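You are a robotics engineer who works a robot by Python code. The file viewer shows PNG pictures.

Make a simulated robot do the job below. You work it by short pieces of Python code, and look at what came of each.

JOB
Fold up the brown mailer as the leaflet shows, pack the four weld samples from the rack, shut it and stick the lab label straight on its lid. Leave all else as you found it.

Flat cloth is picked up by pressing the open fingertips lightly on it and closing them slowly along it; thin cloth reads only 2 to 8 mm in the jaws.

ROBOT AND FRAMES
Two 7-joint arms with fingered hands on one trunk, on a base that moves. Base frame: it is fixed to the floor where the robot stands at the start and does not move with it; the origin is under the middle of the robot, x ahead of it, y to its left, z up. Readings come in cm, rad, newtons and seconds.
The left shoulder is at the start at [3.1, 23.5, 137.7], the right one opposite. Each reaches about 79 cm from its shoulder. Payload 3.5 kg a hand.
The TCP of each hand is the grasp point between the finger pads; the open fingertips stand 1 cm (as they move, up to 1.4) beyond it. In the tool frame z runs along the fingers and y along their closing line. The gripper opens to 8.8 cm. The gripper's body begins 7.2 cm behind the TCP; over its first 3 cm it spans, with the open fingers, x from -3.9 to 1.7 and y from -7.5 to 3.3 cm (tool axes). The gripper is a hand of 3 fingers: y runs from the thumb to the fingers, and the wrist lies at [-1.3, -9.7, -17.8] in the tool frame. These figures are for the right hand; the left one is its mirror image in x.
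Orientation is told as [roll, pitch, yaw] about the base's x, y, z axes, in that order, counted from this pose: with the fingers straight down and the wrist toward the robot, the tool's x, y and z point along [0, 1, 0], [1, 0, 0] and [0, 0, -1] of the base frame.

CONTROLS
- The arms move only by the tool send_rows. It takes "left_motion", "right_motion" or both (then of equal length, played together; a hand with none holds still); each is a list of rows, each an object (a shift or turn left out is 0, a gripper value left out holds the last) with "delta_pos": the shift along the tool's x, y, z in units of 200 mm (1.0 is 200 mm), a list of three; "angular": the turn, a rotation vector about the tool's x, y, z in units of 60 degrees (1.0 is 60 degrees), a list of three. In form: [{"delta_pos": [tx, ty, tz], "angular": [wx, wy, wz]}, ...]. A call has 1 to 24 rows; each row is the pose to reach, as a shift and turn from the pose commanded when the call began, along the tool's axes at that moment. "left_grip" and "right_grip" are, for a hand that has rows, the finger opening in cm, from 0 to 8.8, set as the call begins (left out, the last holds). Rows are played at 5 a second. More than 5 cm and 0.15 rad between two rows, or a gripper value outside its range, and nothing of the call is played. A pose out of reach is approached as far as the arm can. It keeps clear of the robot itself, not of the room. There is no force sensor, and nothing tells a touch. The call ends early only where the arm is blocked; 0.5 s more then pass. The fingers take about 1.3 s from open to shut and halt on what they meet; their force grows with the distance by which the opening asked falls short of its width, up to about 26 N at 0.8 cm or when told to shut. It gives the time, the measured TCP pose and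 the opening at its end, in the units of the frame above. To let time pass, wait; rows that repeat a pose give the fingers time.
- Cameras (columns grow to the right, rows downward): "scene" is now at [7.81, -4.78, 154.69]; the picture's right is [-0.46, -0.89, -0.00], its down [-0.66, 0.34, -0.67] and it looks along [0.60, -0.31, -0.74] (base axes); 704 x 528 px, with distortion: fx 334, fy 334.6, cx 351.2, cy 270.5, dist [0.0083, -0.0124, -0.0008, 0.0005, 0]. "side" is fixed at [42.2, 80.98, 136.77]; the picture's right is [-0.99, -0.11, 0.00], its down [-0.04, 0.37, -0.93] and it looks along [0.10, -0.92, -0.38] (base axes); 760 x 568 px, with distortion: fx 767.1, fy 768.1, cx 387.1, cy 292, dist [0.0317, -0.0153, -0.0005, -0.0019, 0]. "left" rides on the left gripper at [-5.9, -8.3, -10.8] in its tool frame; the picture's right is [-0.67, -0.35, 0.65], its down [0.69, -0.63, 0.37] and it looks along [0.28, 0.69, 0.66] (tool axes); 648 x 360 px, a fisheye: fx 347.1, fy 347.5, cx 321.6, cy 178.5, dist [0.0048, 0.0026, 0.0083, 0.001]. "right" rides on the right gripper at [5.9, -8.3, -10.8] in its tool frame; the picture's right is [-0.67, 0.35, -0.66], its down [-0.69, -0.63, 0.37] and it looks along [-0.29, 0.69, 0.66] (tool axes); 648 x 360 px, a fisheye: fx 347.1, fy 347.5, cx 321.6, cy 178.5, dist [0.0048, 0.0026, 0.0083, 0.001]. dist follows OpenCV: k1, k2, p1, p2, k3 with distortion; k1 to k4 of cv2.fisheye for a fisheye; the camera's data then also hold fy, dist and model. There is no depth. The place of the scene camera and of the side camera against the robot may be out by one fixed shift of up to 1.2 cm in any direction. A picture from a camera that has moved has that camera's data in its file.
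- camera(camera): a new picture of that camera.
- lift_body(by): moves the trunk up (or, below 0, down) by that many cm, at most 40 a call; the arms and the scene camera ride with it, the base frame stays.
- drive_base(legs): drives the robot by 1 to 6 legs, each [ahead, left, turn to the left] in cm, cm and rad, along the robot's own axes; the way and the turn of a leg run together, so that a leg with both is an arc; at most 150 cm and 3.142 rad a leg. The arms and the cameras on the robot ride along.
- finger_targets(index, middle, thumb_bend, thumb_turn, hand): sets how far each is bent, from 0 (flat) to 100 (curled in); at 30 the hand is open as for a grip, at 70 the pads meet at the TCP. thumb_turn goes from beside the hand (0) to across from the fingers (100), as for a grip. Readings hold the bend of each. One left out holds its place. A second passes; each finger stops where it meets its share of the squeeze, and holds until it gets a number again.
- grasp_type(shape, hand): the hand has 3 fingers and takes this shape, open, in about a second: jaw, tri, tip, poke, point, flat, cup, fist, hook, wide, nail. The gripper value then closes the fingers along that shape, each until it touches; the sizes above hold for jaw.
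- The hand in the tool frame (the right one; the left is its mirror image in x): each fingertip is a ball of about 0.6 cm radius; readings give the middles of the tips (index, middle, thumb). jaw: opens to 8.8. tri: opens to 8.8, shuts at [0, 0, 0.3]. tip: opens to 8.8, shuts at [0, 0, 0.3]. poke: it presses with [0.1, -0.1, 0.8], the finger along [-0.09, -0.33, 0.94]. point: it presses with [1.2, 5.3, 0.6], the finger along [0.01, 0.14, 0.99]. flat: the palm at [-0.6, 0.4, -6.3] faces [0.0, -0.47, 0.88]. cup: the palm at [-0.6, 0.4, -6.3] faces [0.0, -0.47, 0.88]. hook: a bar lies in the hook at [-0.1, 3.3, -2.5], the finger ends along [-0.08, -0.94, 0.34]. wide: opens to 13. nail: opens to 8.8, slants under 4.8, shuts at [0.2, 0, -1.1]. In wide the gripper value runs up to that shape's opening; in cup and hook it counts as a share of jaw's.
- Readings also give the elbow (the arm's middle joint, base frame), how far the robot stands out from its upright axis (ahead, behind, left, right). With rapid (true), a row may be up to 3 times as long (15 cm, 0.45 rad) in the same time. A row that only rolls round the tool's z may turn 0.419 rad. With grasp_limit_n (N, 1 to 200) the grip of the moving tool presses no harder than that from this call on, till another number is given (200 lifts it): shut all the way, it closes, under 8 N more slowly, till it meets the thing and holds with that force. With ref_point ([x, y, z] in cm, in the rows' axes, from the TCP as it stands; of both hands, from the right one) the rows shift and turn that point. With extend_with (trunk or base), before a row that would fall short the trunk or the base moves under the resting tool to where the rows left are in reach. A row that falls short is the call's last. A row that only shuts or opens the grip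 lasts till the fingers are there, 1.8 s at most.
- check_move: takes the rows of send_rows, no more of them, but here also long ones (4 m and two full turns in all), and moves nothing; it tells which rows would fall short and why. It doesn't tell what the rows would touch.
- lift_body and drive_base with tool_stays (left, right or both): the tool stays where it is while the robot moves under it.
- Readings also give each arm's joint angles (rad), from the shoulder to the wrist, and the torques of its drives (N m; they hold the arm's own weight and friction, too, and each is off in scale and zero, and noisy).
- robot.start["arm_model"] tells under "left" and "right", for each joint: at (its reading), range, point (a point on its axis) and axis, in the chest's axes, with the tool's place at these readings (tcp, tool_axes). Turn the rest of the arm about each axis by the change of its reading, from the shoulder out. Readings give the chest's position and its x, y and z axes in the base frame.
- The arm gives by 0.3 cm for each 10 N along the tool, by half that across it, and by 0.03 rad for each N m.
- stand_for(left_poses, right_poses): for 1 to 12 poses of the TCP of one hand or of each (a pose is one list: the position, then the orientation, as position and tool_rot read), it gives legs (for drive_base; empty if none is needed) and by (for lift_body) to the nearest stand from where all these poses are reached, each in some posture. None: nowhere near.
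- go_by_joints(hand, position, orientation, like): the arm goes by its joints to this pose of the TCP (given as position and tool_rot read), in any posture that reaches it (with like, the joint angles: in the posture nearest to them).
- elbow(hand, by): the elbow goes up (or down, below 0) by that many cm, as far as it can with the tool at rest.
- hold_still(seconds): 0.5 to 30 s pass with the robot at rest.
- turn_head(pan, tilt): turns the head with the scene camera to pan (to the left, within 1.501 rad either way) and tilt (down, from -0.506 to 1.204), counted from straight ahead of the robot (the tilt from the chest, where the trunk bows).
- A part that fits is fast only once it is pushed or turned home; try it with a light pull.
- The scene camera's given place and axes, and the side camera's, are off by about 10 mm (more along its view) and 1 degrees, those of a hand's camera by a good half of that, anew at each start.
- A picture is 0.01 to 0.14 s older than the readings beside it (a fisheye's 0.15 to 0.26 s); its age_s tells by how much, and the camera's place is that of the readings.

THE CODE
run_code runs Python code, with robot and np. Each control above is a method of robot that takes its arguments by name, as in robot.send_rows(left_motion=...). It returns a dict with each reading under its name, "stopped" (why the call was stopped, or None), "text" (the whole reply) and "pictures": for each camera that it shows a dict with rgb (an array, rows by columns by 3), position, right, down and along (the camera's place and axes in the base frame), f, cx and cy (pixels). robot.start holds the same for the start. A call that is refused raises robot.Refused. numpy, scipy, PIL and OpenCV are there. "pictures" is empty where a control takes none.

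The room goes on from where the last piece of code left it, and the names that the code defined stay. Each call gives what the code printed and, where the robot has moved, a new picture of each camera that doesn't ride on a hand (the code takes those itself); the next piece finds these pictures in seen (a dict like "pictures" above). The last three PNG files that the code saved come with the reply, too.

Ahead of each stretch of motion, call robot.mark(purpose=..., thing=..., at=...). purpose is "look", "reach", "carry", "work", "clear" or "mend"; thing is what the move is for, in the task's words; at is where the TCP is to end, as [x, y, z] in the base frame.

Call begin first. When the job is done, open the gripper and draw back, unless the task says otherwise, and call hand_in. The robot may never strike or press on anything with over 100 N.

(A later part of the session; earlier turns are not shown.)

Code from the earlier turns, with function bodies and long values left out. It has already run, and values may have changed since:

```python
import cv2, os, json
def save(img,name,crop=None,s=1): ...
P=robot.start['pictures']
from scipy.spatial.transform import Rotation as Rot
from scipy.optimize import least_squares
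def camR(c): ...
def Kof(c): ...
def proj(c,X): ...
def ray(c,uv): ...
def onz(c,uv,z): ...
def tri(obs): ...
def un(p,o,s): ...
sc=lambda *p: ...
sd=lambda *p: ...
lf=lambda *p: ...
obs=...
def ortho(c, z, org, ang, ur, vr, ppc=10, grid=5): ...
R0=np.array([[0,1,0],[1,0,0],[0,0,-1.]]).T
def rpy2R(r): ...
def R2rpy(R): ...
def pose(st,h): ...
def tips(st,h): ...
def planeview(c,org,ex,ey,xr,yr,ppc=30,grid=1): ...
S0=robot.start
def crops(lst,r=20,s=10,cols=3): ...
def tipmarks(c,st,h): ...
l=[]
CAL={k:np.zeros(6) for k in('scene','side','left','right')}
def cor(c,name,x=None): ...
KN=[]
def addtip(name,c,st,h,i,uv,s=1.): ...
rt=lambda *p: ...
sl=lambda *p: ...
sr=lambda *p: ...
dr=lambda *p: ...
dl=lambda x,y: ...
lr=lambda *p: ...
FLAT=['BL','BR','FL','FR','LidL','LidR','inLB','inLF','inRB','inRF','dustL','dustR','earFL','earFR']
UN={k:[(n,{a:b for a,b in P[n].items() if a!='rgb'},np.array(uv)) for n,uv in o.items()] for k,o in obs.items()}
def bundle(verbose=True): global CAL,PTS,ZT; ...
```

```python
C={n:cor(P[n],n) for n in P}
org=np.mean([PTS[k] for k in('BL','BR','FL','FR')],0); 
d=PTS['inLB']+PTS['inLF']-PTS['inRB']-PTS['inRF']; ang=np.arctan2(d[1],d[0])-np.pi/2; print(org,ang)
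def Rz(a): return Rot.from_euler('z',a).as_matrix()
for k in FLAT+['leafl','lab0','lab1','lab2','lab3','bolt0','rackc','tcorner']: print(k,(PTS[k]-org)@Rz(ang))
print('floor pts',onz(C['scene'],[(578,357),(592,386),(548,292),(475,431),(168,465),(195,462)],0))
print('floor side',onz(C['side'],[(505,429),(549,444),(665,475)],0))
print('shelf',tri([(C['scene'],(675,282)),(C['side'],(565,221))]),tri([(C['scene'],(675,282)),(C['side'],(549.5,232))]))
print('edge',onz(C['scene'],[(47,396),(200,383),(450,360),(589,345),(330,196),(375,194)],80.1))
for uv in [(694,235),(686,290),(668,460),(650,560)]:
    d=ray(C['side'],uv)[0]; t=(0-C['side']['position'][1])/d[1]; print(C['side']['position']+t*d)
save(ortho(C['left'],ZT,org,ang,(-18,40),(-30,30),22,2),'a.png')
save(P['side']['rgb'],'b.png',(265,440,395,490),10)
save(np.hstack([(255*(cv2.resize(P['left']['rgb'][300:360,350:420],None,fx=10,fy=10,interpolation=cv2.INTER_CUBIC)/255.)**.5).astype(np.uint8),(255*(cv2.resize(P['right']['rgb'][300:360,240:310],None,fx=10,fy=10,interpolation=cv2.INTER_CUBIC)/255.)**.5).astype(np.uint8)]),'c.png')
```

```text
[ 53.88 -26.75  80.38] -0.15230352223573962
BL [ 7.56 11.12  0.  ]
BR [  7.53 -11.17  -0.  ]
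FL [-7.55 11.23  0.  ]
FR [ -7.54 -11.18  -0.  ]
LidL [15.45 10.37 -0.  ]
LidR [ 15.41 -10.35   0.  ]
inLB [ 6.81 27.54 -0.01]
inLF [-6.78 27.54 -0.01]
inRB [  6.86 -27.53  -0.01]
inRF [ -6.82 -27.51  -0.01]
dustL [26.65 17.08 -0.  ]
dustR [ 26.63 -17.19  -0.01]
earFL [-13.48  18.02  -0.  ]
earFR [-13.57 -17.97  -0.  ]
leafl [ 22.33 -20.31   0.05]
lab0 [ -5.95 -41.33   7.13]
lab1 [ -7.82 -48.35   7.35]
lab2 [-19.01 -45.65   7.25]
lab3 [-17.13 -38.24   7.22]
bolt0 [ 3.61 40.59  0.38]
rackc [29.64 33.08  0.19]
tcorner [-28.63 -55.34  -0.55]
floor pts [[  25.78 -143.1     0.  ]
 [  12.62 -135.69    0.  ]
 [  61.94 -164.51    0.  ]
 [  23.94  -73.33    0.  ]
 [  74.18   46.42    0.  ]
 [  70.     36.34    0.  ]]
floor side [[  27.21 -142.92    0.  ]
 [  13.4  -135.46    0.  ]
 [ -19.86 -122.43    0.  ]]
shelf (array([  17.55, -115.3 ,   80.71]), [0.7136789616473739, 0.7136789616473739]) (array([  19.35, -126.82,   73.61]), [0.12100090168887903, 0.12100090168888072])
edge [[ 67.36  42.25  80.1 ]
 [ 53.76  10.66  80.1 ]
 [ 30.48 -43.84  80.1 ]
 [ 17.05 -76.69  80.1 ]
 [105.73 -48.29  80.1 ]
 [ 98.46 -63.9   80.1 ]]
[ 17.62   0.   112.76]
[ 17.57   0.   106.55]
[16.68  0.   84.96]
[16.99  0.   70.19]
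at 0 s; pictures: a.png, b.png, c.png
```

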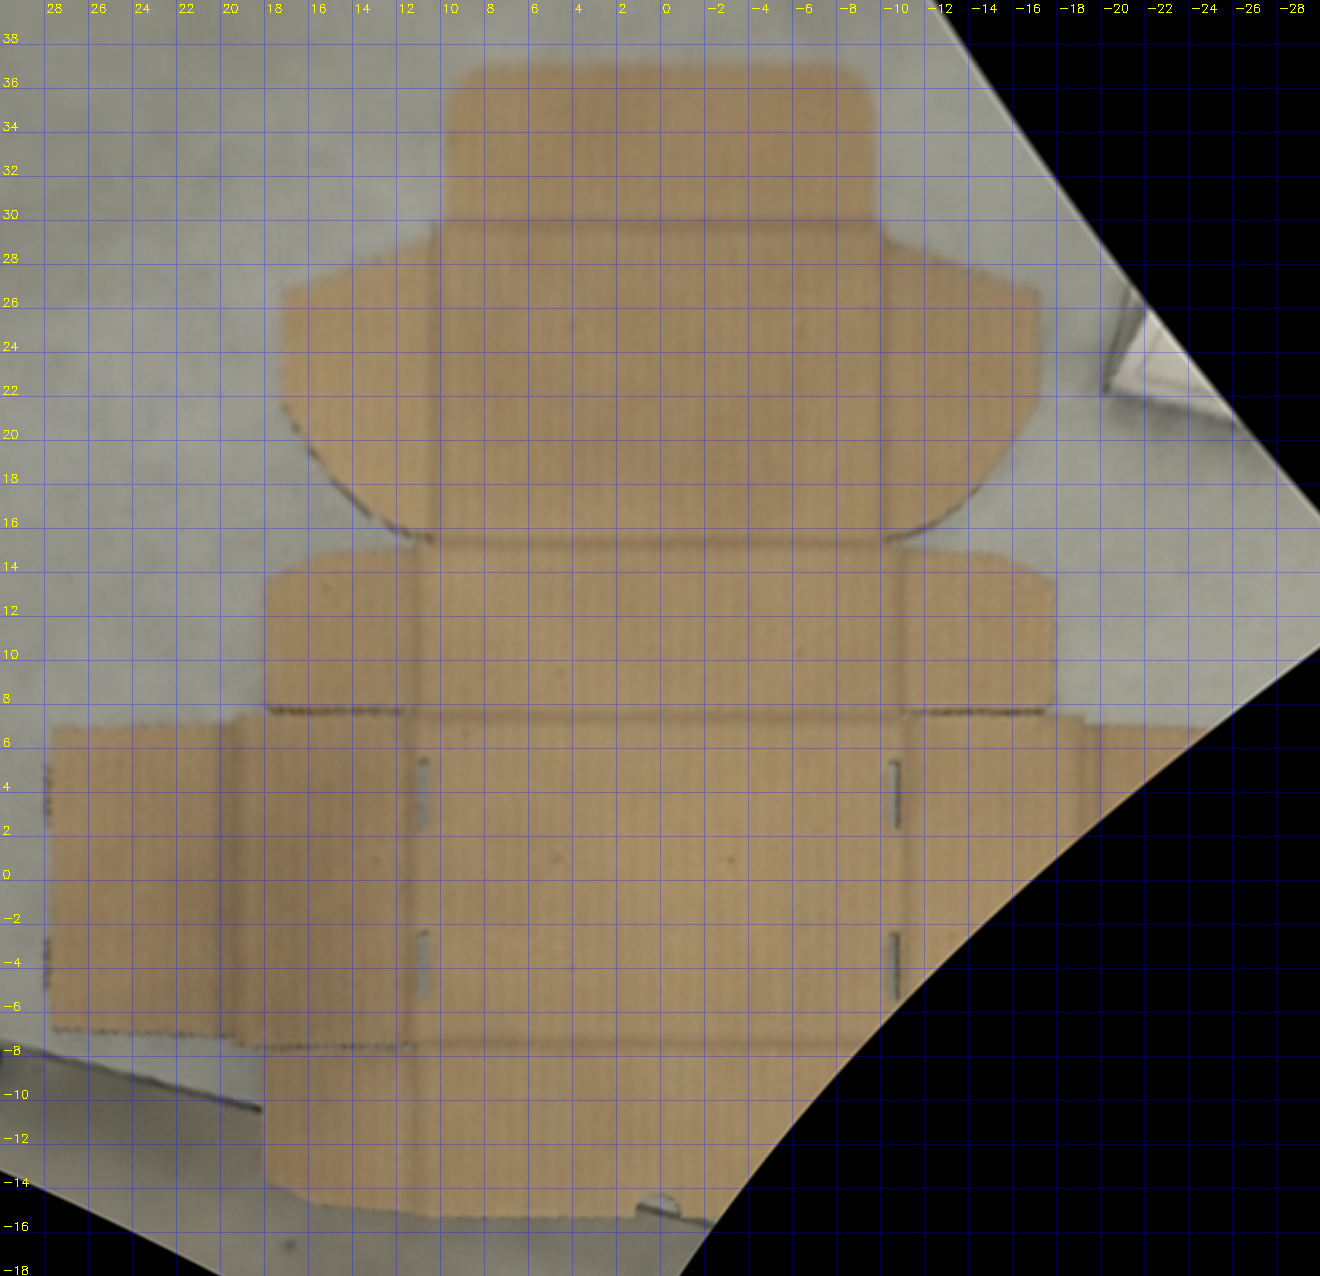

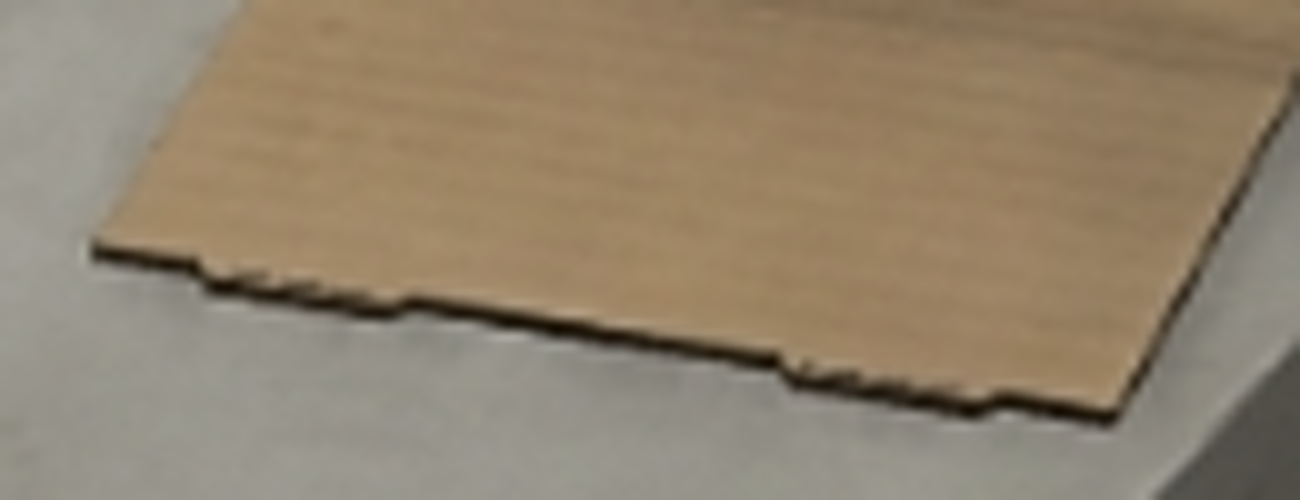

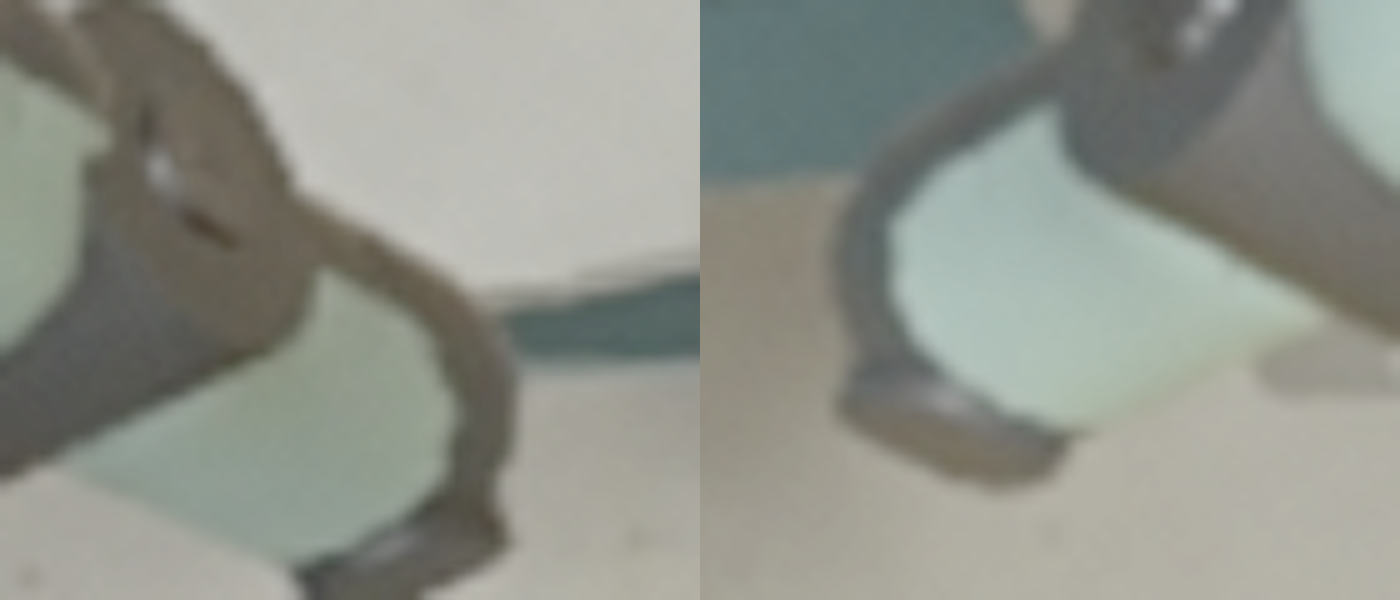

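```python
lib=r'''
AM=robot.start['arm_model']
def rv(v): return Rot.from_rotvec(v).as_matrix()
def fk(h,q):
    m=AM[h]; R=np.eye(3); t=np.zeros(3); pts=[]; axs=[]
    for i in range(7):
        a=np.array(m['axis'][i]); a/=np.linalg.norm(a); p=np.array(m['point'][i])
        pts.append(R@p+t); axs.append(R@a)
        Ri=rv(a*(q[i]-m['at'][i])); t=R@(p-Ri@p)+t; R=R@Ri
    return R@np.array(m['tcp'])+t, R@np.array(m['tool_axes']).T, np.array(pts), np.array(axs)
def chest(st): 
    M=np.array(st['chest axes']).T; u,s,vt=np.linalg.svd(M); return np.array(st['chest position'],float),u@vt
def ik(h,p,R,q0,ch,it=60):
    p=ch[1].T@(p-ch[0]); R=ch[1].T@R; q=np.array(q0,float); rg=np.array(AM[h]['range'])
    for k in range(it):
        pp,RR,pts,axs=fk(h,q); e=np.r_[p-pp,20*Rot.from_matrix(R@RR.T).as_rotvec()]
        if np.linalg.norm(e)<.02: break
        J=np.vstack([np.cross(axs,pp-pts).T,20*axs.T])
        w=np.ones(7)
        for _ in range(3):
            Jw=J*w; dq=w*(Jw.T@np.linalg.solve(Jw@Jw.T+2*np.eye(6),e))
            bad=((q>=rg[:,1]-.03)&(dq>0))|((q<=rg[:,0]+.03)&(dq<0))
            if not bad.any(): break
            w[bad]=0
        dq*=min(1,.3/max(1e-9,np.abs(dq).max())); q=np.clip(q+dq,rg[:,0]+.02,rg[:,1]-.02)
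    return q,np.linalg.norm(e),pts@ch[1].T+ch[0]
# ---- box frame: u away, v left, z over the blank's top
def bw(p): return BOX['o']+np.array(p,float)@Rz(BOX['a']).T
def wb(p): return (np.array(p,float)-BOX['o'])@Rz(BOX['a'])
def ori(yaw=0,pitch=0,roll=0,spin=0):
    # box frame; spin about the tool's z first, then roll, pitch, yaw (degrees)
    return Rot.from_euler('xyz',np.radians([roll,pitch,yaw])).as_matrix()@R0@Rz(np.radians(spin))
def mir(h,v): 
    v=np.array(v,float); 
    return v*np.array([-1,1,1]) if h=='left' else v
def panels(A):
    g=lambda k:np.radians(A.get(k,0)); out={}
    def H(T,p,ax,a):
        R=rv(np.array(ax,float)*a); p=np.array([p[0],p[1],-.1]); return (T[0]@R,T[0]@(p-R@p)+T[1])
    def put(n,T,poly): out[n]=np.array([[x,y,-.1] for x,y in poly])@T[0].T+T[1]
    I=(np.eye(3),np.zeros(3)); put('base',I,[(-7.5,-11.2),(-7.5,11.2),(7.5,11.2),(7.5,-11.2)])
    F=H(I,(-7.5,0),(0,1,0),g('F')); put('F',F,[(-7.5,-11.),(-7.5,11.),(-15.3,11.),(-15.3,-11.)])
    B=H(I,(7.5,0),(0,-1,0),g('B')); put('B',B,[(7.5,-11.),(7.5,11.),(15.35,11.),(15.35,-11.)])
    Ld=H(B,(15.35,0),(0,-1,0),g('lid')); put('lid',Ld,[(15.35,-10.3),(15.35,10.3),(29.8,10.3),(29.8,-10.3)])
    T=H(Ld,(29.8,0),(0,-1,0),g('tuck')); put('tuck',T,[(29.8,-9.75),(29.8,9.75),(35.3,9.75),(36.6,9.2),(37.1,8),(37.1,-8),(36.6,-9.2),(35.3,-9.75)])
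    for s,n in((1,'L'),(-1,'R')):
        for W,f,w in((F,-1,'F'),(B,1,'B')):
            E=H(W,(0,11.*s),(s,0,0),g('e'+w+n)); put('e'+w+n,E,[(f*7.8,11*s),(f*7.8,18*s),(f*13.5,18*s),(f*14.75,15.7*s),(f*15.1,11*s)])
        D=H(Ld,(0,10.3*s),(s,0,0),g('d'+n)); put('d'+n,D,[(15.55,10.3*s),(15.8,11.7*s),(16.7,13.3*s),(18.7,15.3*s),(21.7,17.15*s),(26.65,17.15*s),(29.1,10.3*s)])
        O=H(I,(0,11.2*s),(s,0,0),g('o'+n)); put('o'+n,O,[(-7.5,11.2*s),(7.5,11.2*s),(7.5,19.25*s),(-7.5,19.25*s)])
        M=H(O,(0,19.25*s),(s,0,0),g('i'+n)/2); N=H(M,(0,19.9*s),(s,0,0),g('i'+n)/2)
        put('r'+n,M,[(-7.1,19.25*s),(7.1,19.25*s),(7.1,19.9*s),(-7.1,19.9*s)])
        put('i'+n,N,[(-7.1,19.9*s),(7.1,19.9*s),(6.8,27.53*s),(-6.8,27.53*s)])
    return out
def pdist(X,poly):
    n=np.cross(poly[1]-poly[0],poly[2]-poly[1]); n/=np.linalg.norm(n); ins=np.ones(len(X),bool); best=np.full(len(X),1e9)
    for a,b in zip(poly,np.roll(poly,-1,0)):
        e=b-a; t=np.clip((X-a)@e/(e@e),0,1); best=np.minimum(best,np.linalg.norm(X-a-t[:,None]*e,axis=1))
        ins&=((X-a)@np.cross(n,e))>=0
    return np.where(ins,np.abs((X-poly[0])@n),best)
def chain(pts,rs,step=.4):
    o=[]
    for a,b,ra,rb in zip(pts[:-1],pts[1:],rs[:-1],rs[1:]):
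        a=np.array(a,float);b=np.array(b,float); n=max(1,int(np.linalg.norm(b-a)/step))
        o+=[np.r_[a+(b-a)*t,ra+(rb-ra)*t] for t in np.linspace(0,1,n+1)]
    return np.array(o)
def body():
    a=np.array([0,.6,.8]); b=np.array([0,.8,-.6]); c=np.array([1.,0,0]); f=np.array([-1.3,-5.3,-11.9])
    ring=[np.r_[f+2.4*(np.cos(t)*b+np.sin(t)*c),1.3] for t in np.linspace(0,6.28,14)]
    palm=np.vstack([chain([(x,-3.6,-9.7),(x,2.2,-6.9)],[1.2,1.0]) for x in(-1.3,-.2,.9)])
    return {'flange':np.array(ring),'wrist':chain([(-1.3,-9.7,-17.8),(-1.3,-6.8,-14)],[5.5,3.2],1),'palm':palm,
            'cam':np.vstack([[[6.3,-9.2,-11.7,2.3]],chain([(1,-5.5,-12),(6.3,-9.2,-12.5)],[1.,1.])])}
FING={'jaw':dict(index=[(1.1,2.3,-6.6),(.8,3.7,-3.3),(.6,4.6,-1),(.5,4.93,.2)],middle=[(-1.4,2.8,-6.7),(-1.1,5.5,-3.4),(-.95,5.6,-.9),(-.87,4.97,.3)],thumb=[(.6,-2.2,-7.5),(.3,-3.6,-4.5),(.1,-4.4,-1.8),(0,-5,.12)])}
def handsph(h,shape):
    d=body(); f=FING[shape]
    for k in('index','middle'): d[k]=chain(f[k],[.8,.7,.65,.6],.3)
    d['thumb']=chain(f['thumb'],[1.4,.9,.7,.6],.3)
    return {k:np.c_[mir(h,v[:,:3]),v[:,3]] for k,v in d.items()}
def clear(h,shape,p,R,A,lim=1.,other=None):
    # p,R in the box frame
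    PN=panels(A); o=[]
    for k,S in handsph(h,shape).items():
        X=p+S[:,:3]@R.T
        for n,poly in PN.items():
            d=(pdist(X,poly)-S[:,3]-.1).min()
            if d<lim: o.append('%s-%s %.1f'%(k,n,d))
        W=bw(X); e=np.maximum(0,-(W[:,:2]@TN-TD)); z=np.maximum(0,X[:,2]+.2); d=(np.hypot(e,z)-S[:,3]).min()
        if d<lim: o.append('%s-table %.1f'%(k,d))
        if other is not None:
            for k2,S2 in handsph(other[0],other[1]).items():
                X2=other[2]+S2[:,:3]@other[3].T
                d=(np.linalg.norm(X[:,None]-X2[None],axis=2)-S[:,3][:,None]-S2[:,3][None]).min()
                if d<lim+1: o.append('%s-other.%s %.1f'%(k,k2,d))
    return o
def overlay(c,A,crop=None,s=3,hands=(),only=None,col=(0,255,0)):
    im=c['rgb']; x0=y0=0
    if crop is not None: x0,y0,x1,y1=crop; im=im[y0:y1,x0:x1]
    im=cv2.resize(im,None,fx=s,fy=s,interpolation=cv2.INTER_CUBIC).copy()
    T=lambda uv:((uv-[x0,y0]+.5)*s-.5)
    if A is not None:
        for n,poly in panels(A).items():
            if only and n not in only: continue
            Q=np.vstack([np.linspace(a,b,8) for a,b in zip(poly,np.roll(poly,-1,0))])
            cv2.polylines(im,[(T(proj(c,bw(Q)))*16).astype(np.int32)],True,col,1,cv2.LINE_AA,4)
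    for h,shape,st in hands:
        p,R=pose(st,h)
        for k,S in handsph(h,shape).items():
            X=p+S[:,:3]@R.T; d=(X-c['position'])@c['along']
            for uv,r in list(zip(T(proj(c,X)),S[:,3]*c['f']/d*s))[::-3]:
                if r>0: cv2.circle(im,(int(uv[0]),int(uv[1])),int(r),(255,0,255),1)
    return im
'''
exec(lib)
BOX=dict(o=org.copy(),a=ang)
e=np.array([67.36-17.05,42.25+76.69]); TN=np.array([e[1],-e[0]])/np.linalg.norm(e); TD=TN@np.array([53.76,10.66]); print(TN,TD,np.degrees(np.arctan2(TN[1],TN[0])),TN@np.array([30.48,-43.84]),TN@np.array([17.05,-76.69]))
save(overlay(C['side'],{},(130,0,760,500),2,[('left','jaw',S0),('right','jaw',S0)]),'a.png')
save(overlay(C['scene'],{},(150,130,480,400),3.5,[('left','jaw',S0)]),'b.png')
# trial stand
for D,dz in((46,-16),(48,-16),(46,-21)):
    ch=(bw((-D-3.3,0,0))*[1,1,0]+[0,0,135.69+dz],Rz(ang)); print(D,dz)
    for h,p,R in [('right',(0,-2,1),ori(60)),('left',(-14,9,-1),ori(-45,-60)),('left',(-4,9,6),ori(-45,-25)),('left',(11,23.5,1),ori(-90,5)),('left',(13,12,3),ori(-90,-40)),('left',(0,33,1),ori(-90,5)),('right',(0,-33,1),ori(90,5)),('left',(0,11,5),ori(-90)),('left',(10,14,15),ori(-70,-50))]:
        q0=np.array([.6,.6,-.6,1.5,0,-1,0]) if h=='left' else np.array([.6,.6,.6,1.5,0,-1,0])
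        q,e,pts=ik(h,bw(p),Rz(ang)@R,S0[h+'_joint angles'],ch,200); print(h,p,q,round(e,1),wb(pts[3]),round(np.linalg.norm(pts[5]-pts[1]),1))
```

```text
[ 0.92 -0.39] 45.35999968851724 -22.92770014184747 45.150710166240685 45.57906832067471
46 -16
right (0, -2, 1) [ 0.54  0.23 -0.54  1.47  1.13 -1.39 -0.  ] 0.0 [-26.91 -27.68  15.34] 47.4
left (-14, 9, -1) [ 0.73  0.77 -2.01  1.67 -1.19 -1.51  2.98] 0.0 [-26.2   41.35  22.52] 43.6
left (-4, 9, 6) [ 0.87  1.01 -1.46  2.   -0.08 -0.52  1.58] 0.0 [-24.75  45.38  30.19] 36.7
left (11, 23.5, 1) [ 1.16  0.47 -1.39  0.32  2.67 -1.44 -1.34] 1.0 [-15.37  26.08  29.69] 58.9
left (13, 12, 3) [ 1.07  0.44 -1.36  0.35 -0.57  1.51  0.65] 5.2 [-16.59  24.98  26.81] 58.8
left (0, 33, 1) [ 0.9   1.04 -1.26  1.15  2.45 -1.24 -1.23] 0.0 [-24.32  45.68  31.81] 52.4
right (0, -33, 1) [ 0.56  0.73 -0.34  1.12  1.97 -1.82 -0.94] 0.0 [-27.35 -41.51  22.13] 52.8
left (0, 11, 5) [ 1.08  0.8  -1.33  1.42  2.17 -0.98 -0.76] 0.0 [-18.82  39.09  31.88] 48.3
left (10, 14, 15) [ 0.98  0.85 -1.27  1.08 -0.12  0.99  0.82] 0.0 [-20.76  41.08  30.33] 53.4
48 -16
right (0, -2, 1) [ 0.59  0.23 -0.54  1.37  1.15 -1.36 -0.05] 0.0 [-27.43 -27.13  16.36] 49.1
left (-14, 9, -1) [ 0.67  0.79 -1.87  1.63 -1.31 -1.36  2.98] 0.0 [-29.55  42.07  21.9 ] 44.4
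left (-4, 9, 6) [ 0.88  0.99 -1.43  1.93 -0.03 -0.46  1.52] 0.0 [-26.19  44.8   30.05] 38.3
left (11, 23.5, 1) [ 1.19  0.52 -1.57  0.41  2.79 -1.33 -1.36] 2.6 [-17.44  26.55  29.62] 58.9
left (13, 12, 3) [ 1.1   0.33 -1.42  0.13 -0.54  1.61  0.6 ] 6.5 [-18.81  30.25  27.82] 58.6
left (0, 33, 1) [ 0.92  0.96 -1.22  1.02  2.47 -1.32 -1.25] 0.0 [-24.91  43.98  31.02] 54.1
right (0, -33, 1) [ 0.64  0.69 -0.35  0.98  1.95 -1.82 -0.99] 0.0 [-27.25 -40.11  22.91] 54.5
left (0, 11, 5) [ 1.08  0.74 -1.29  1.3   2.21 -1.05 -0.79] 0.0 [-20.25  37.72  31.25] 50.2
left (10, 14, 15) [ 1.04  0.78 -1.34  0.92 -0.1   1.09  0.79] 0.0 [-21.18  38.96  30.69] 55.1
46 -21
right (0, -2, 1) [ 0.63  0.34 -0.61  1.59  1.24 -1.46  0.18] 0.0 [-24.47 -30.01  12.78] 45.3
left (-14, 9, -1) [ 0.83  0.87 -2.04  1.89 -1.13 -1.49  2.88] 0.0 [-25.02  43.14  20.98] 39.1
left (-4, 9, 6) [ 0.95  1.09 -1.42  2.11  0.14 -0.57  1.48] 0.0 [-24.56  46.37  28.19] 33.9
left (11, 23.5, 1) [ 1.16  0.54 -1.08  0.44  2.4  -1.58 -1.15] 0.0 [-15.54  31.39  26.8 ] 58.5
left (13, 12, 3) [ 1.13  0.46 -1.36  0.35 -0.6   1.58  0.69] 3.5 [-15.73  25.12  23.67] 58.8
left (0, 33, 1) [ 0.93  1.13 -1.2   1.28  2.45 -1.31 -1.11] 0.0 [-25.11  47.12  29.22] 50.6
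right (0, -33, 1) [ 0.59  0.84 -0.38  1.25  2.09 -1.86 -0.81] 0.0 [-27.36 -43.59  19.5 ] 51.1
left (0, 11, 5) [ 1.11  0.85 -1.24  1.51  2.17 -1.09 -0.62] 0.0 [-18.98  40.21  28.61] 46.7
left (10, 14, 15) [ 1.11  0.96 -1.39  1.21  0.04  0.93  0.84] 0.0 [-20.5   42.66  29.66] 51.5
at 0 s; pictures: a.png, b.png
```

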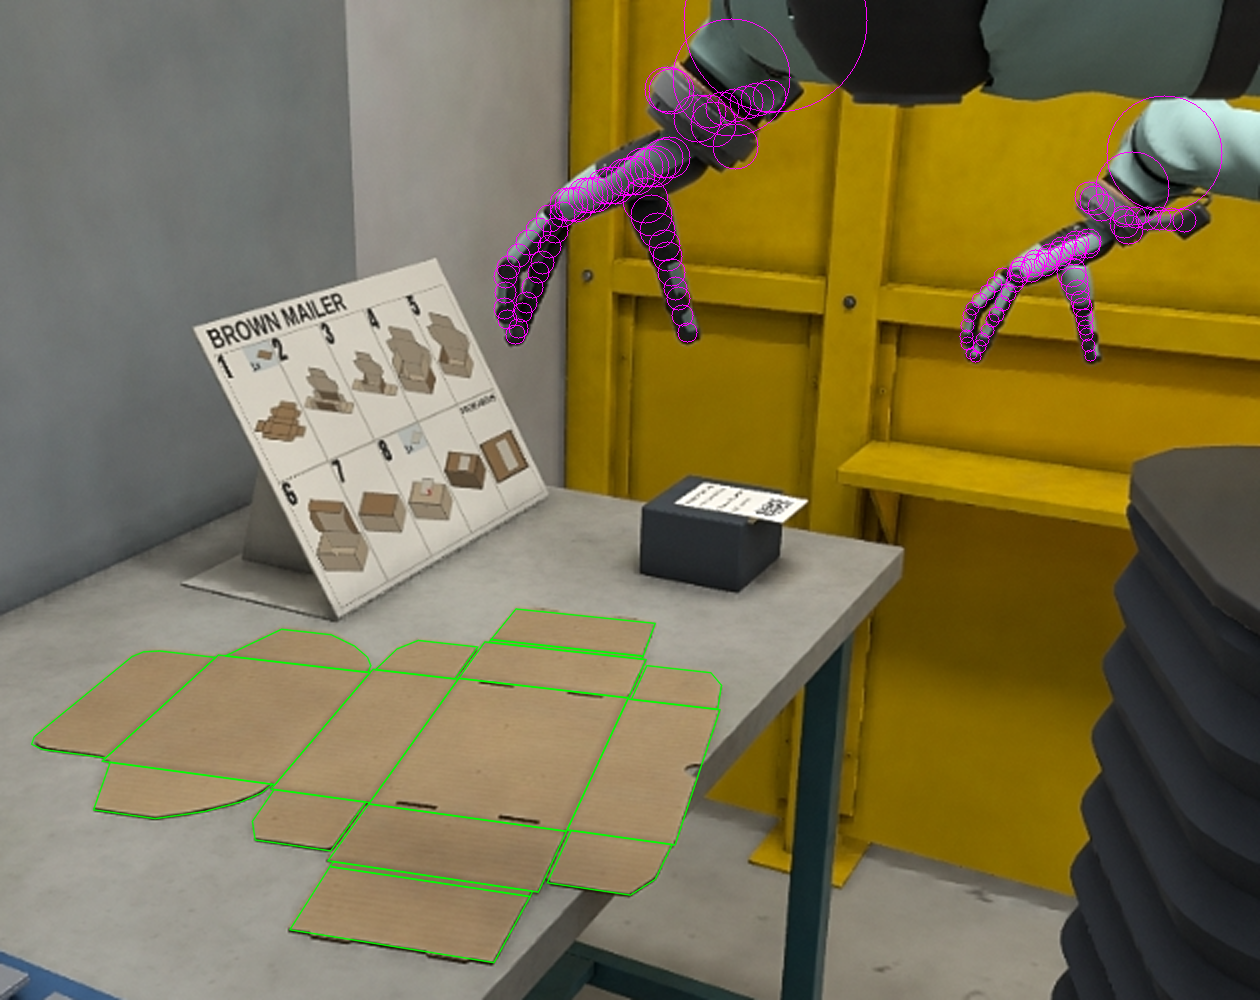

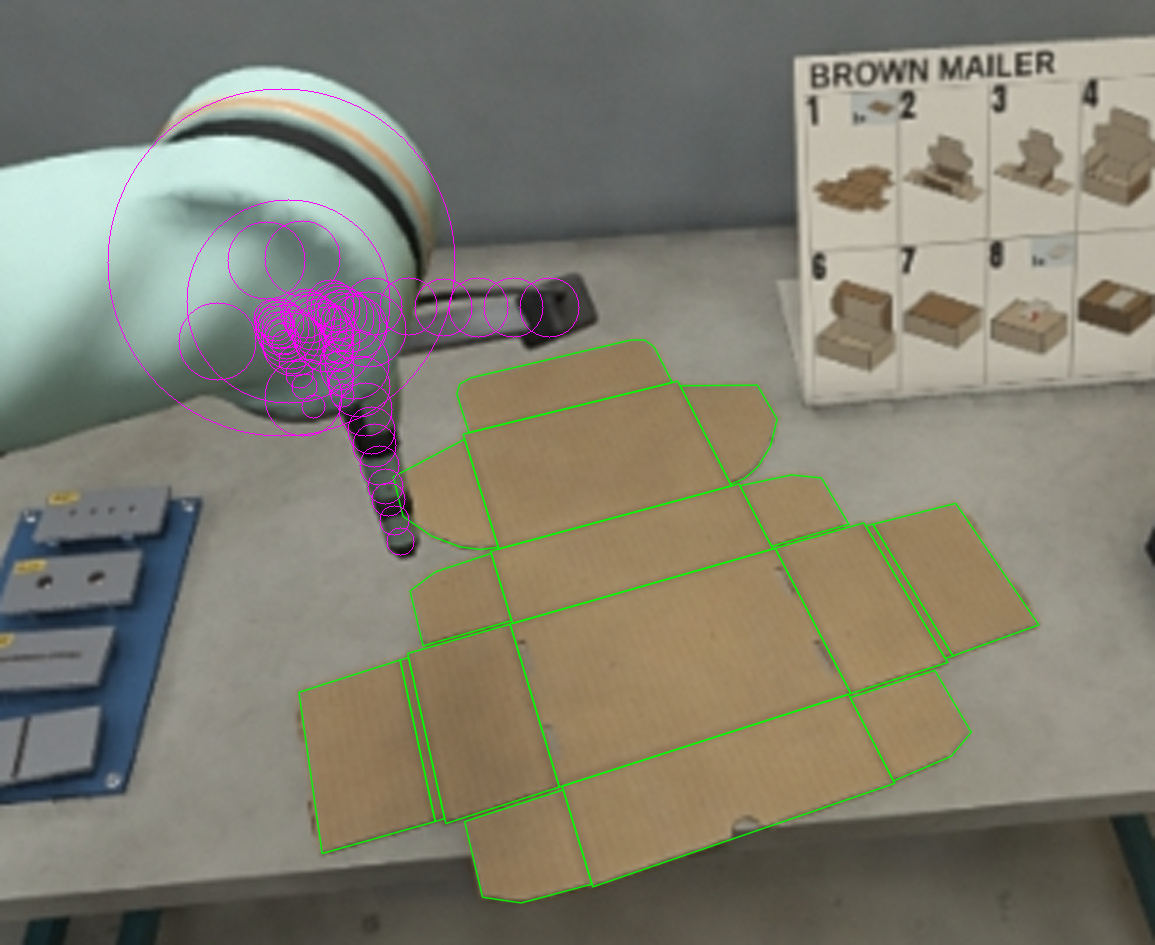

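```python
lib2=r'''
from scipy.interpolate import PchipInterpolator
from scipy.spatial.transform import Slerp
ST={}; CMD={}; HIST=[]
def upd(r,sync=()):
    global ST
    ST={**ST,**{k:v for k,v in r.items() if k!='pictures'}}
    for h in sync: CMD[h]=pose(ST,h)
    if r.get('stopped'): print('STOPPED:',r['stopped'])
    return r
def bpose(h,cmd=False):
    p,R=CMD[h] if cmd else pose(ST,h); return wb(p),Rz(BOX['a']).T@R
def show(hs=('left','right')):
    for h in hs:
        p,R=pose(ST,h); pc,Rc=CMD[h]
        print(h,ST[h+'_shape'],'tcp',wb(p),'err',(p-pc)@Rz(BOX['a']),'%.3f'%Rot.from_matrix(R@Rc.T).magnitude(),'w',ST[h+'_gripper_width'],'bend',ST[h+'_bend'])
        print('   tips',wb(tips(ST,h)).round(2).tolist(),'tool',ST[h+'_fingertips'],'\n   q',ST[h+'_joint angles'],'elbow',wb(ST[h+'_elbow']))
def path(h,wps,tip=(0,0,0),n=None,v=4.,w=.125,start=None,lin=False):
    # wps: (point of tip in box frame, R in box frame or None[, cm per row]); gives TCP poses in the box frame
    tip=np.array(tip,float); p0,R0_=bpose(h,True) if start is None else start
    Ps=[p0+R0_@tip]; Rs=[R0_]; T=[0.]
    for wp in wps:
        Ps.append(np.array(wp[0],float)); Rs.append(Rs[-1] if len(wp)<2 or wp[1] is None else wp[1]); vv=wp[2] if len(wp)>2 else v
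        dtcp=np.linalg.norm((Ps[-1]-Rs[-1]@tip)-(Ps[-2]-Rs[-2]@tip))
        T.append(T[-1]+max(np.linalg.norm(Ps[-1]-Ps[-2])/vv,dtcp/4.2,Rot.from_matrix(Rs[-1]@Rs[-2].T).magnitude()/w,1e-3))
    T=np.array(T); Ps=np.array(Ps); sl=Slerp(T,Rot.from_matrix(Rs))
    f=(lambda t:np.array([np.interp(t,T,Ps[:,i]) for i in range(3)])) if lin else PchipInterpolator(T,Ps)
    m=n or int(np.ceil(T[-1]-1e-6))
    while True:
        out=[]
        for t in np.linspace(0,T[-1],m+1)[1:]:
            R=sl(min(t,T[-1])).as_matrix(); out.append((f(t)-R@tip,R))
        Q=[(p0,R0_)]+out
        if n or max(np.linalg.norm(a[0]-b[0]) for a,b in zip(Q,Q[1:]))<4.9: return out
        m+=1
def torows(h,poses):
    p0,R0_=bpose(h,True)
    return [dict(delta_pos=(R0_.T@(p-p0)/20).tolist(),angular=(Rot.from_matrix(R0_.T@R).as_rotvec()/(np.pi/3)).tolist()) for p,R in poses]
def check(left=None,right=None):
    kw={}
    n=max(len(x) for x in(left,right) if x)
    for h,ps in(('left',left),('right',right)):
        if ps:
            ps=ps+[ps[-1]]*(n-len(ps))
            if n>24: ps=[ps[i] for i in np.linspace(0,n-1,24).round().astype(int)]
            kw[h+'_motion']=torows(h,ps)
    r=robot.check_move(**kw); print('check n=%d:'%n,r['text'][:700]); return r
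def go(left=None,right=None,**opt):
    n=max(len(x) for x in(left,right) if x); PS={h:ps+[ps[-1]]*(n-len(ps)) for h,ps in(('left',left),('right',right)) if ps}
    k=int(np.ceil(n/24)); cuts=np.linspace(0,n,k+1).round().astype(int)
    for a,b in zip(cuts,cuts[1:]):
        r=robot.send_rows(**{h+'_motion':torows(h,ps[a:b]) for h,ps in PS.items()},**opt)
        for g in('left_grip','right_grip'): opt.pop(g,None)
        for h,ps in PS.items(): CMD[h]=(bw(ps[b-1][0]),Rz(BOX['a'])@ps[b-1][1])
        upd(r); HIST.append(dict(ST))
        if r.get('stopped') or 'short' in r['text']:
            print(r['text'][:1500]); return r
    return r
def simq(h,poses,every=3):
    q=ST[h+'_joint angles']; ch=chest(ST)
    for i,(p,R) in enumerate(poses):
        q,e,pts=ik(h,bw(p),Rz(BOX['a'])@R,q,ch)
        if i%every==0 or i==len(poses)-1 or e>.3: print(h,i,q,'e%.1f'%e,'elb',wb(pts[3]).round(0),'wr',wb(pts[5]).round(0))
def mark(purpose,thing,p): robot.mark(purpose=purpose,thing=thing,at=[float(x) for x in bw(p)])
CAM={}
def snap(*names):
    for n in names or ('scene','side','left','right'):
        r=robot.camera(camera=n); raw=r['pictures'][n]; CAM[n]=cor(raw,n); CAM[n]['raw']={k:v for k,v in raw.items() if k!='rgb'}
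    return CAM
def roi(c,pts,m=10):
    uv=proj(c,bw(pts)); H,W=c['rgb'].shape[:2]
    return (int(max(0,uv[:,0].min()-m)),int(max(0,uv[:,1].min()-m)),int(min(W,uv[:,0].max()+m)),int(min(H,uv[:,1].max()+m)))
'''
exec(lib2)
upd(robot.start,('left','right'))
tgt=bw((-43,0,0)); x,y,hd=ST['robot x, y, heading']; th=BOX['a']-hd
d=(tgt-[x,y,0])@Rz(hd+th/2); print(d,th)
mark('reach','brown mailer',(2.5,-8,18.5))
r=upd(robot.drive_base(legs=[[float(d[0]),float(d[1]),float(th)]]),('left','right')); print(r['text'][:200], ST['robot x, y, heading'],tgt)
r=upd(robot.lift_body(by=-19),('left','right'))
r=upd(robot.turn_head(pan=0,tilt=.95),('left','right')); print(r['text']); show()
```

```text
[ 12.39 -18.88  80.38] -0.15530352223573962
clock: 2.3
left_position: [55.07, -35.6, 117.7]
left_tool_rot: [0.002, 0.002, -0.152]
left_gripper_width: 8.76
left_shape: jaw
left_bend: [30.0, 30.0, 30.0, 97.0]
left_fingertips: [[-0.53, 4.94, 0.22] [10.92, -19.94, -0.149] [ 11.38 -20.23  80.38]
clock: 6.5
left_position: [55.1, -35.29, 98.76]
left_tool_rot: [0.0, 0.002, -0.15]
left_gripper_width: 8.76
left_shape: jaw
left_bend: [30.0, 30.0, 30.0, 97.0]
left_fingertips: [[-0.53, 4.94, 0.22], [0.89, 4.93, 0.23], [0.02, -5.01, 0.14]]
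left_joint angles: [1.806, 0.396, -1.442, 1.74, 1.604, -1.819, 2.351]
left_joint torques: [12.51, 4.51, 5.34, -1.15, -0.56, -0.17, -0.03]
left_elbow: [50.66, -4.45, 121.15]
right_position: [13.04, -78.08, 86.89]
right_tool_rot: [0.001, 0.001, -0.152]
right_gripper_width: 8.75
right_shape: jaw
right_bend: [30.0, 30.0, 30.0, 97.0]
right_fingertips: [[0.5, 4.93, 0.18], [-0.85, 5.0, 0.34], [0.03, -5.05, 0.11]]
right_joint angles: [-1.096, 0.698, 0.866, 1.995, 1.984, -1.021, -0.485]
right_joint torques: [-5.57, 4.03, 4.16, 1.28, 0.13, 0.19, 0.01]
right_elbow: [-16.16, -56.97, 110.85]
trunk travel left (down, up): [-24.0, 21.4]
robot x, y, heading: [10.91, -19.92, -0.149]
stands out: [52.3, 27.3, 30.0, 64.2]
chest position: [11.7, -20.15, 116.24]
chest axes: [[0.9809, -0.1505, -0.1234], [0.1519, 0.9884, 0.0018], [0.1217, -0.0205, 0.9924]]
head pan, tilt: [0.0, 0.951]
left jaw tcp [ 2.5  -8.25 18.38] err [0. 0. 0.] 0.000 w 8.76 bend [30.0, 30.0, 30.0, 97.0]
   tips [[7.44, -8.77, 18.15], [7.43, -7.35, 18.14], [-2.51, -8.25, 18.25]] tool [[-0.53, 4.94, 0.22], [0.89, 4.93, 0.23], [0.02, -5.01, 0.14]] 
   q [1.806, 0.396, -1.442, 1.74, 1.604, -1.819, 2.351] elbow [-6.57 21.55 40.77]
right jaw tcp [-32.58 -56.93   6.51] err [0. 0. 0.] 0.000 w 8.75 bend [30.0, 30.0, 30.0, 97.0]
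   tips [[-27.65, -56.43, 6.33], [-27.58, -57.78, 6.17], [-37.63, -56.9, 6.41]] tool [[0.5, 4.93, 0.18], [-0.85, 5.0, 0.34], [0.03, -5.05, 0.11]] 
   q [-1.096, 0.698, 0.866, 1.995, 1.984, -1.021, -0.485] elbow [-64.65 -40.49  30.47]
at 6 s; pictures: scene, side
```

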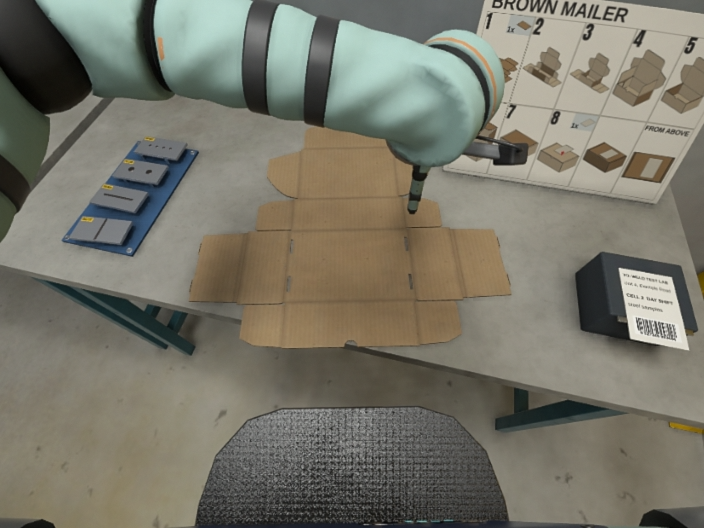

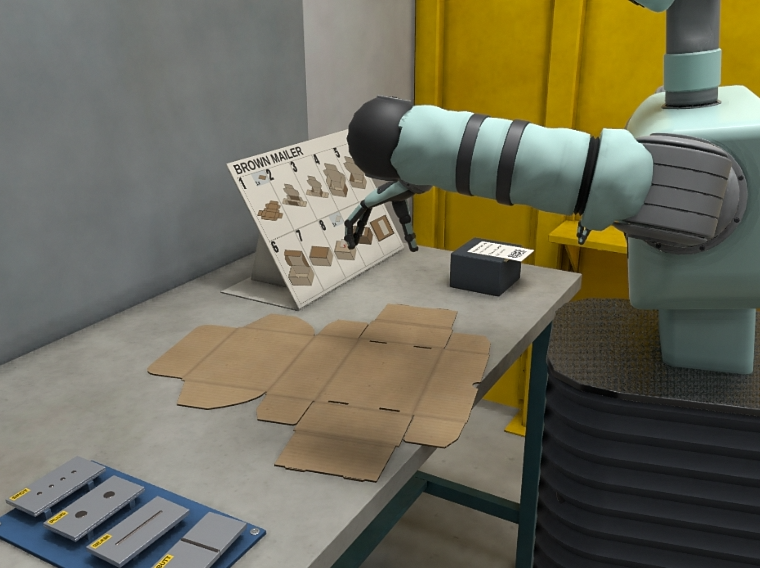

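```python
snap(); S1=dict(ST); CAM1=dict(CAM)
save(overlay(CAM['scene'],{},(180,110,530,360),3.6),'a.png')
save(np.vstack([overlay(CAM['left'],{},None,1.8),overlay(CAM['right'],{},None,1.8)]),'b.png')
l=[]
for c,h,i in [('side','left',2),('side','left',0),('scene','left',2),('side','right',1)]:
    m=tipmarks(CAM[c],ST,h); l.append((CAM[c],m[i],m))
im=crops(l,20,10,2); im2=cv2.resize(CAM['scene']['rgb'][0:215,440:704],None,fx=3.72,fy=3.72,interpolation=cv2.INTER_CUBIC)
save(np.hstack([im,im2[:800]]),'c.png')
```

```text
at 6 s; pictures: a.png, b.png, c.png
```

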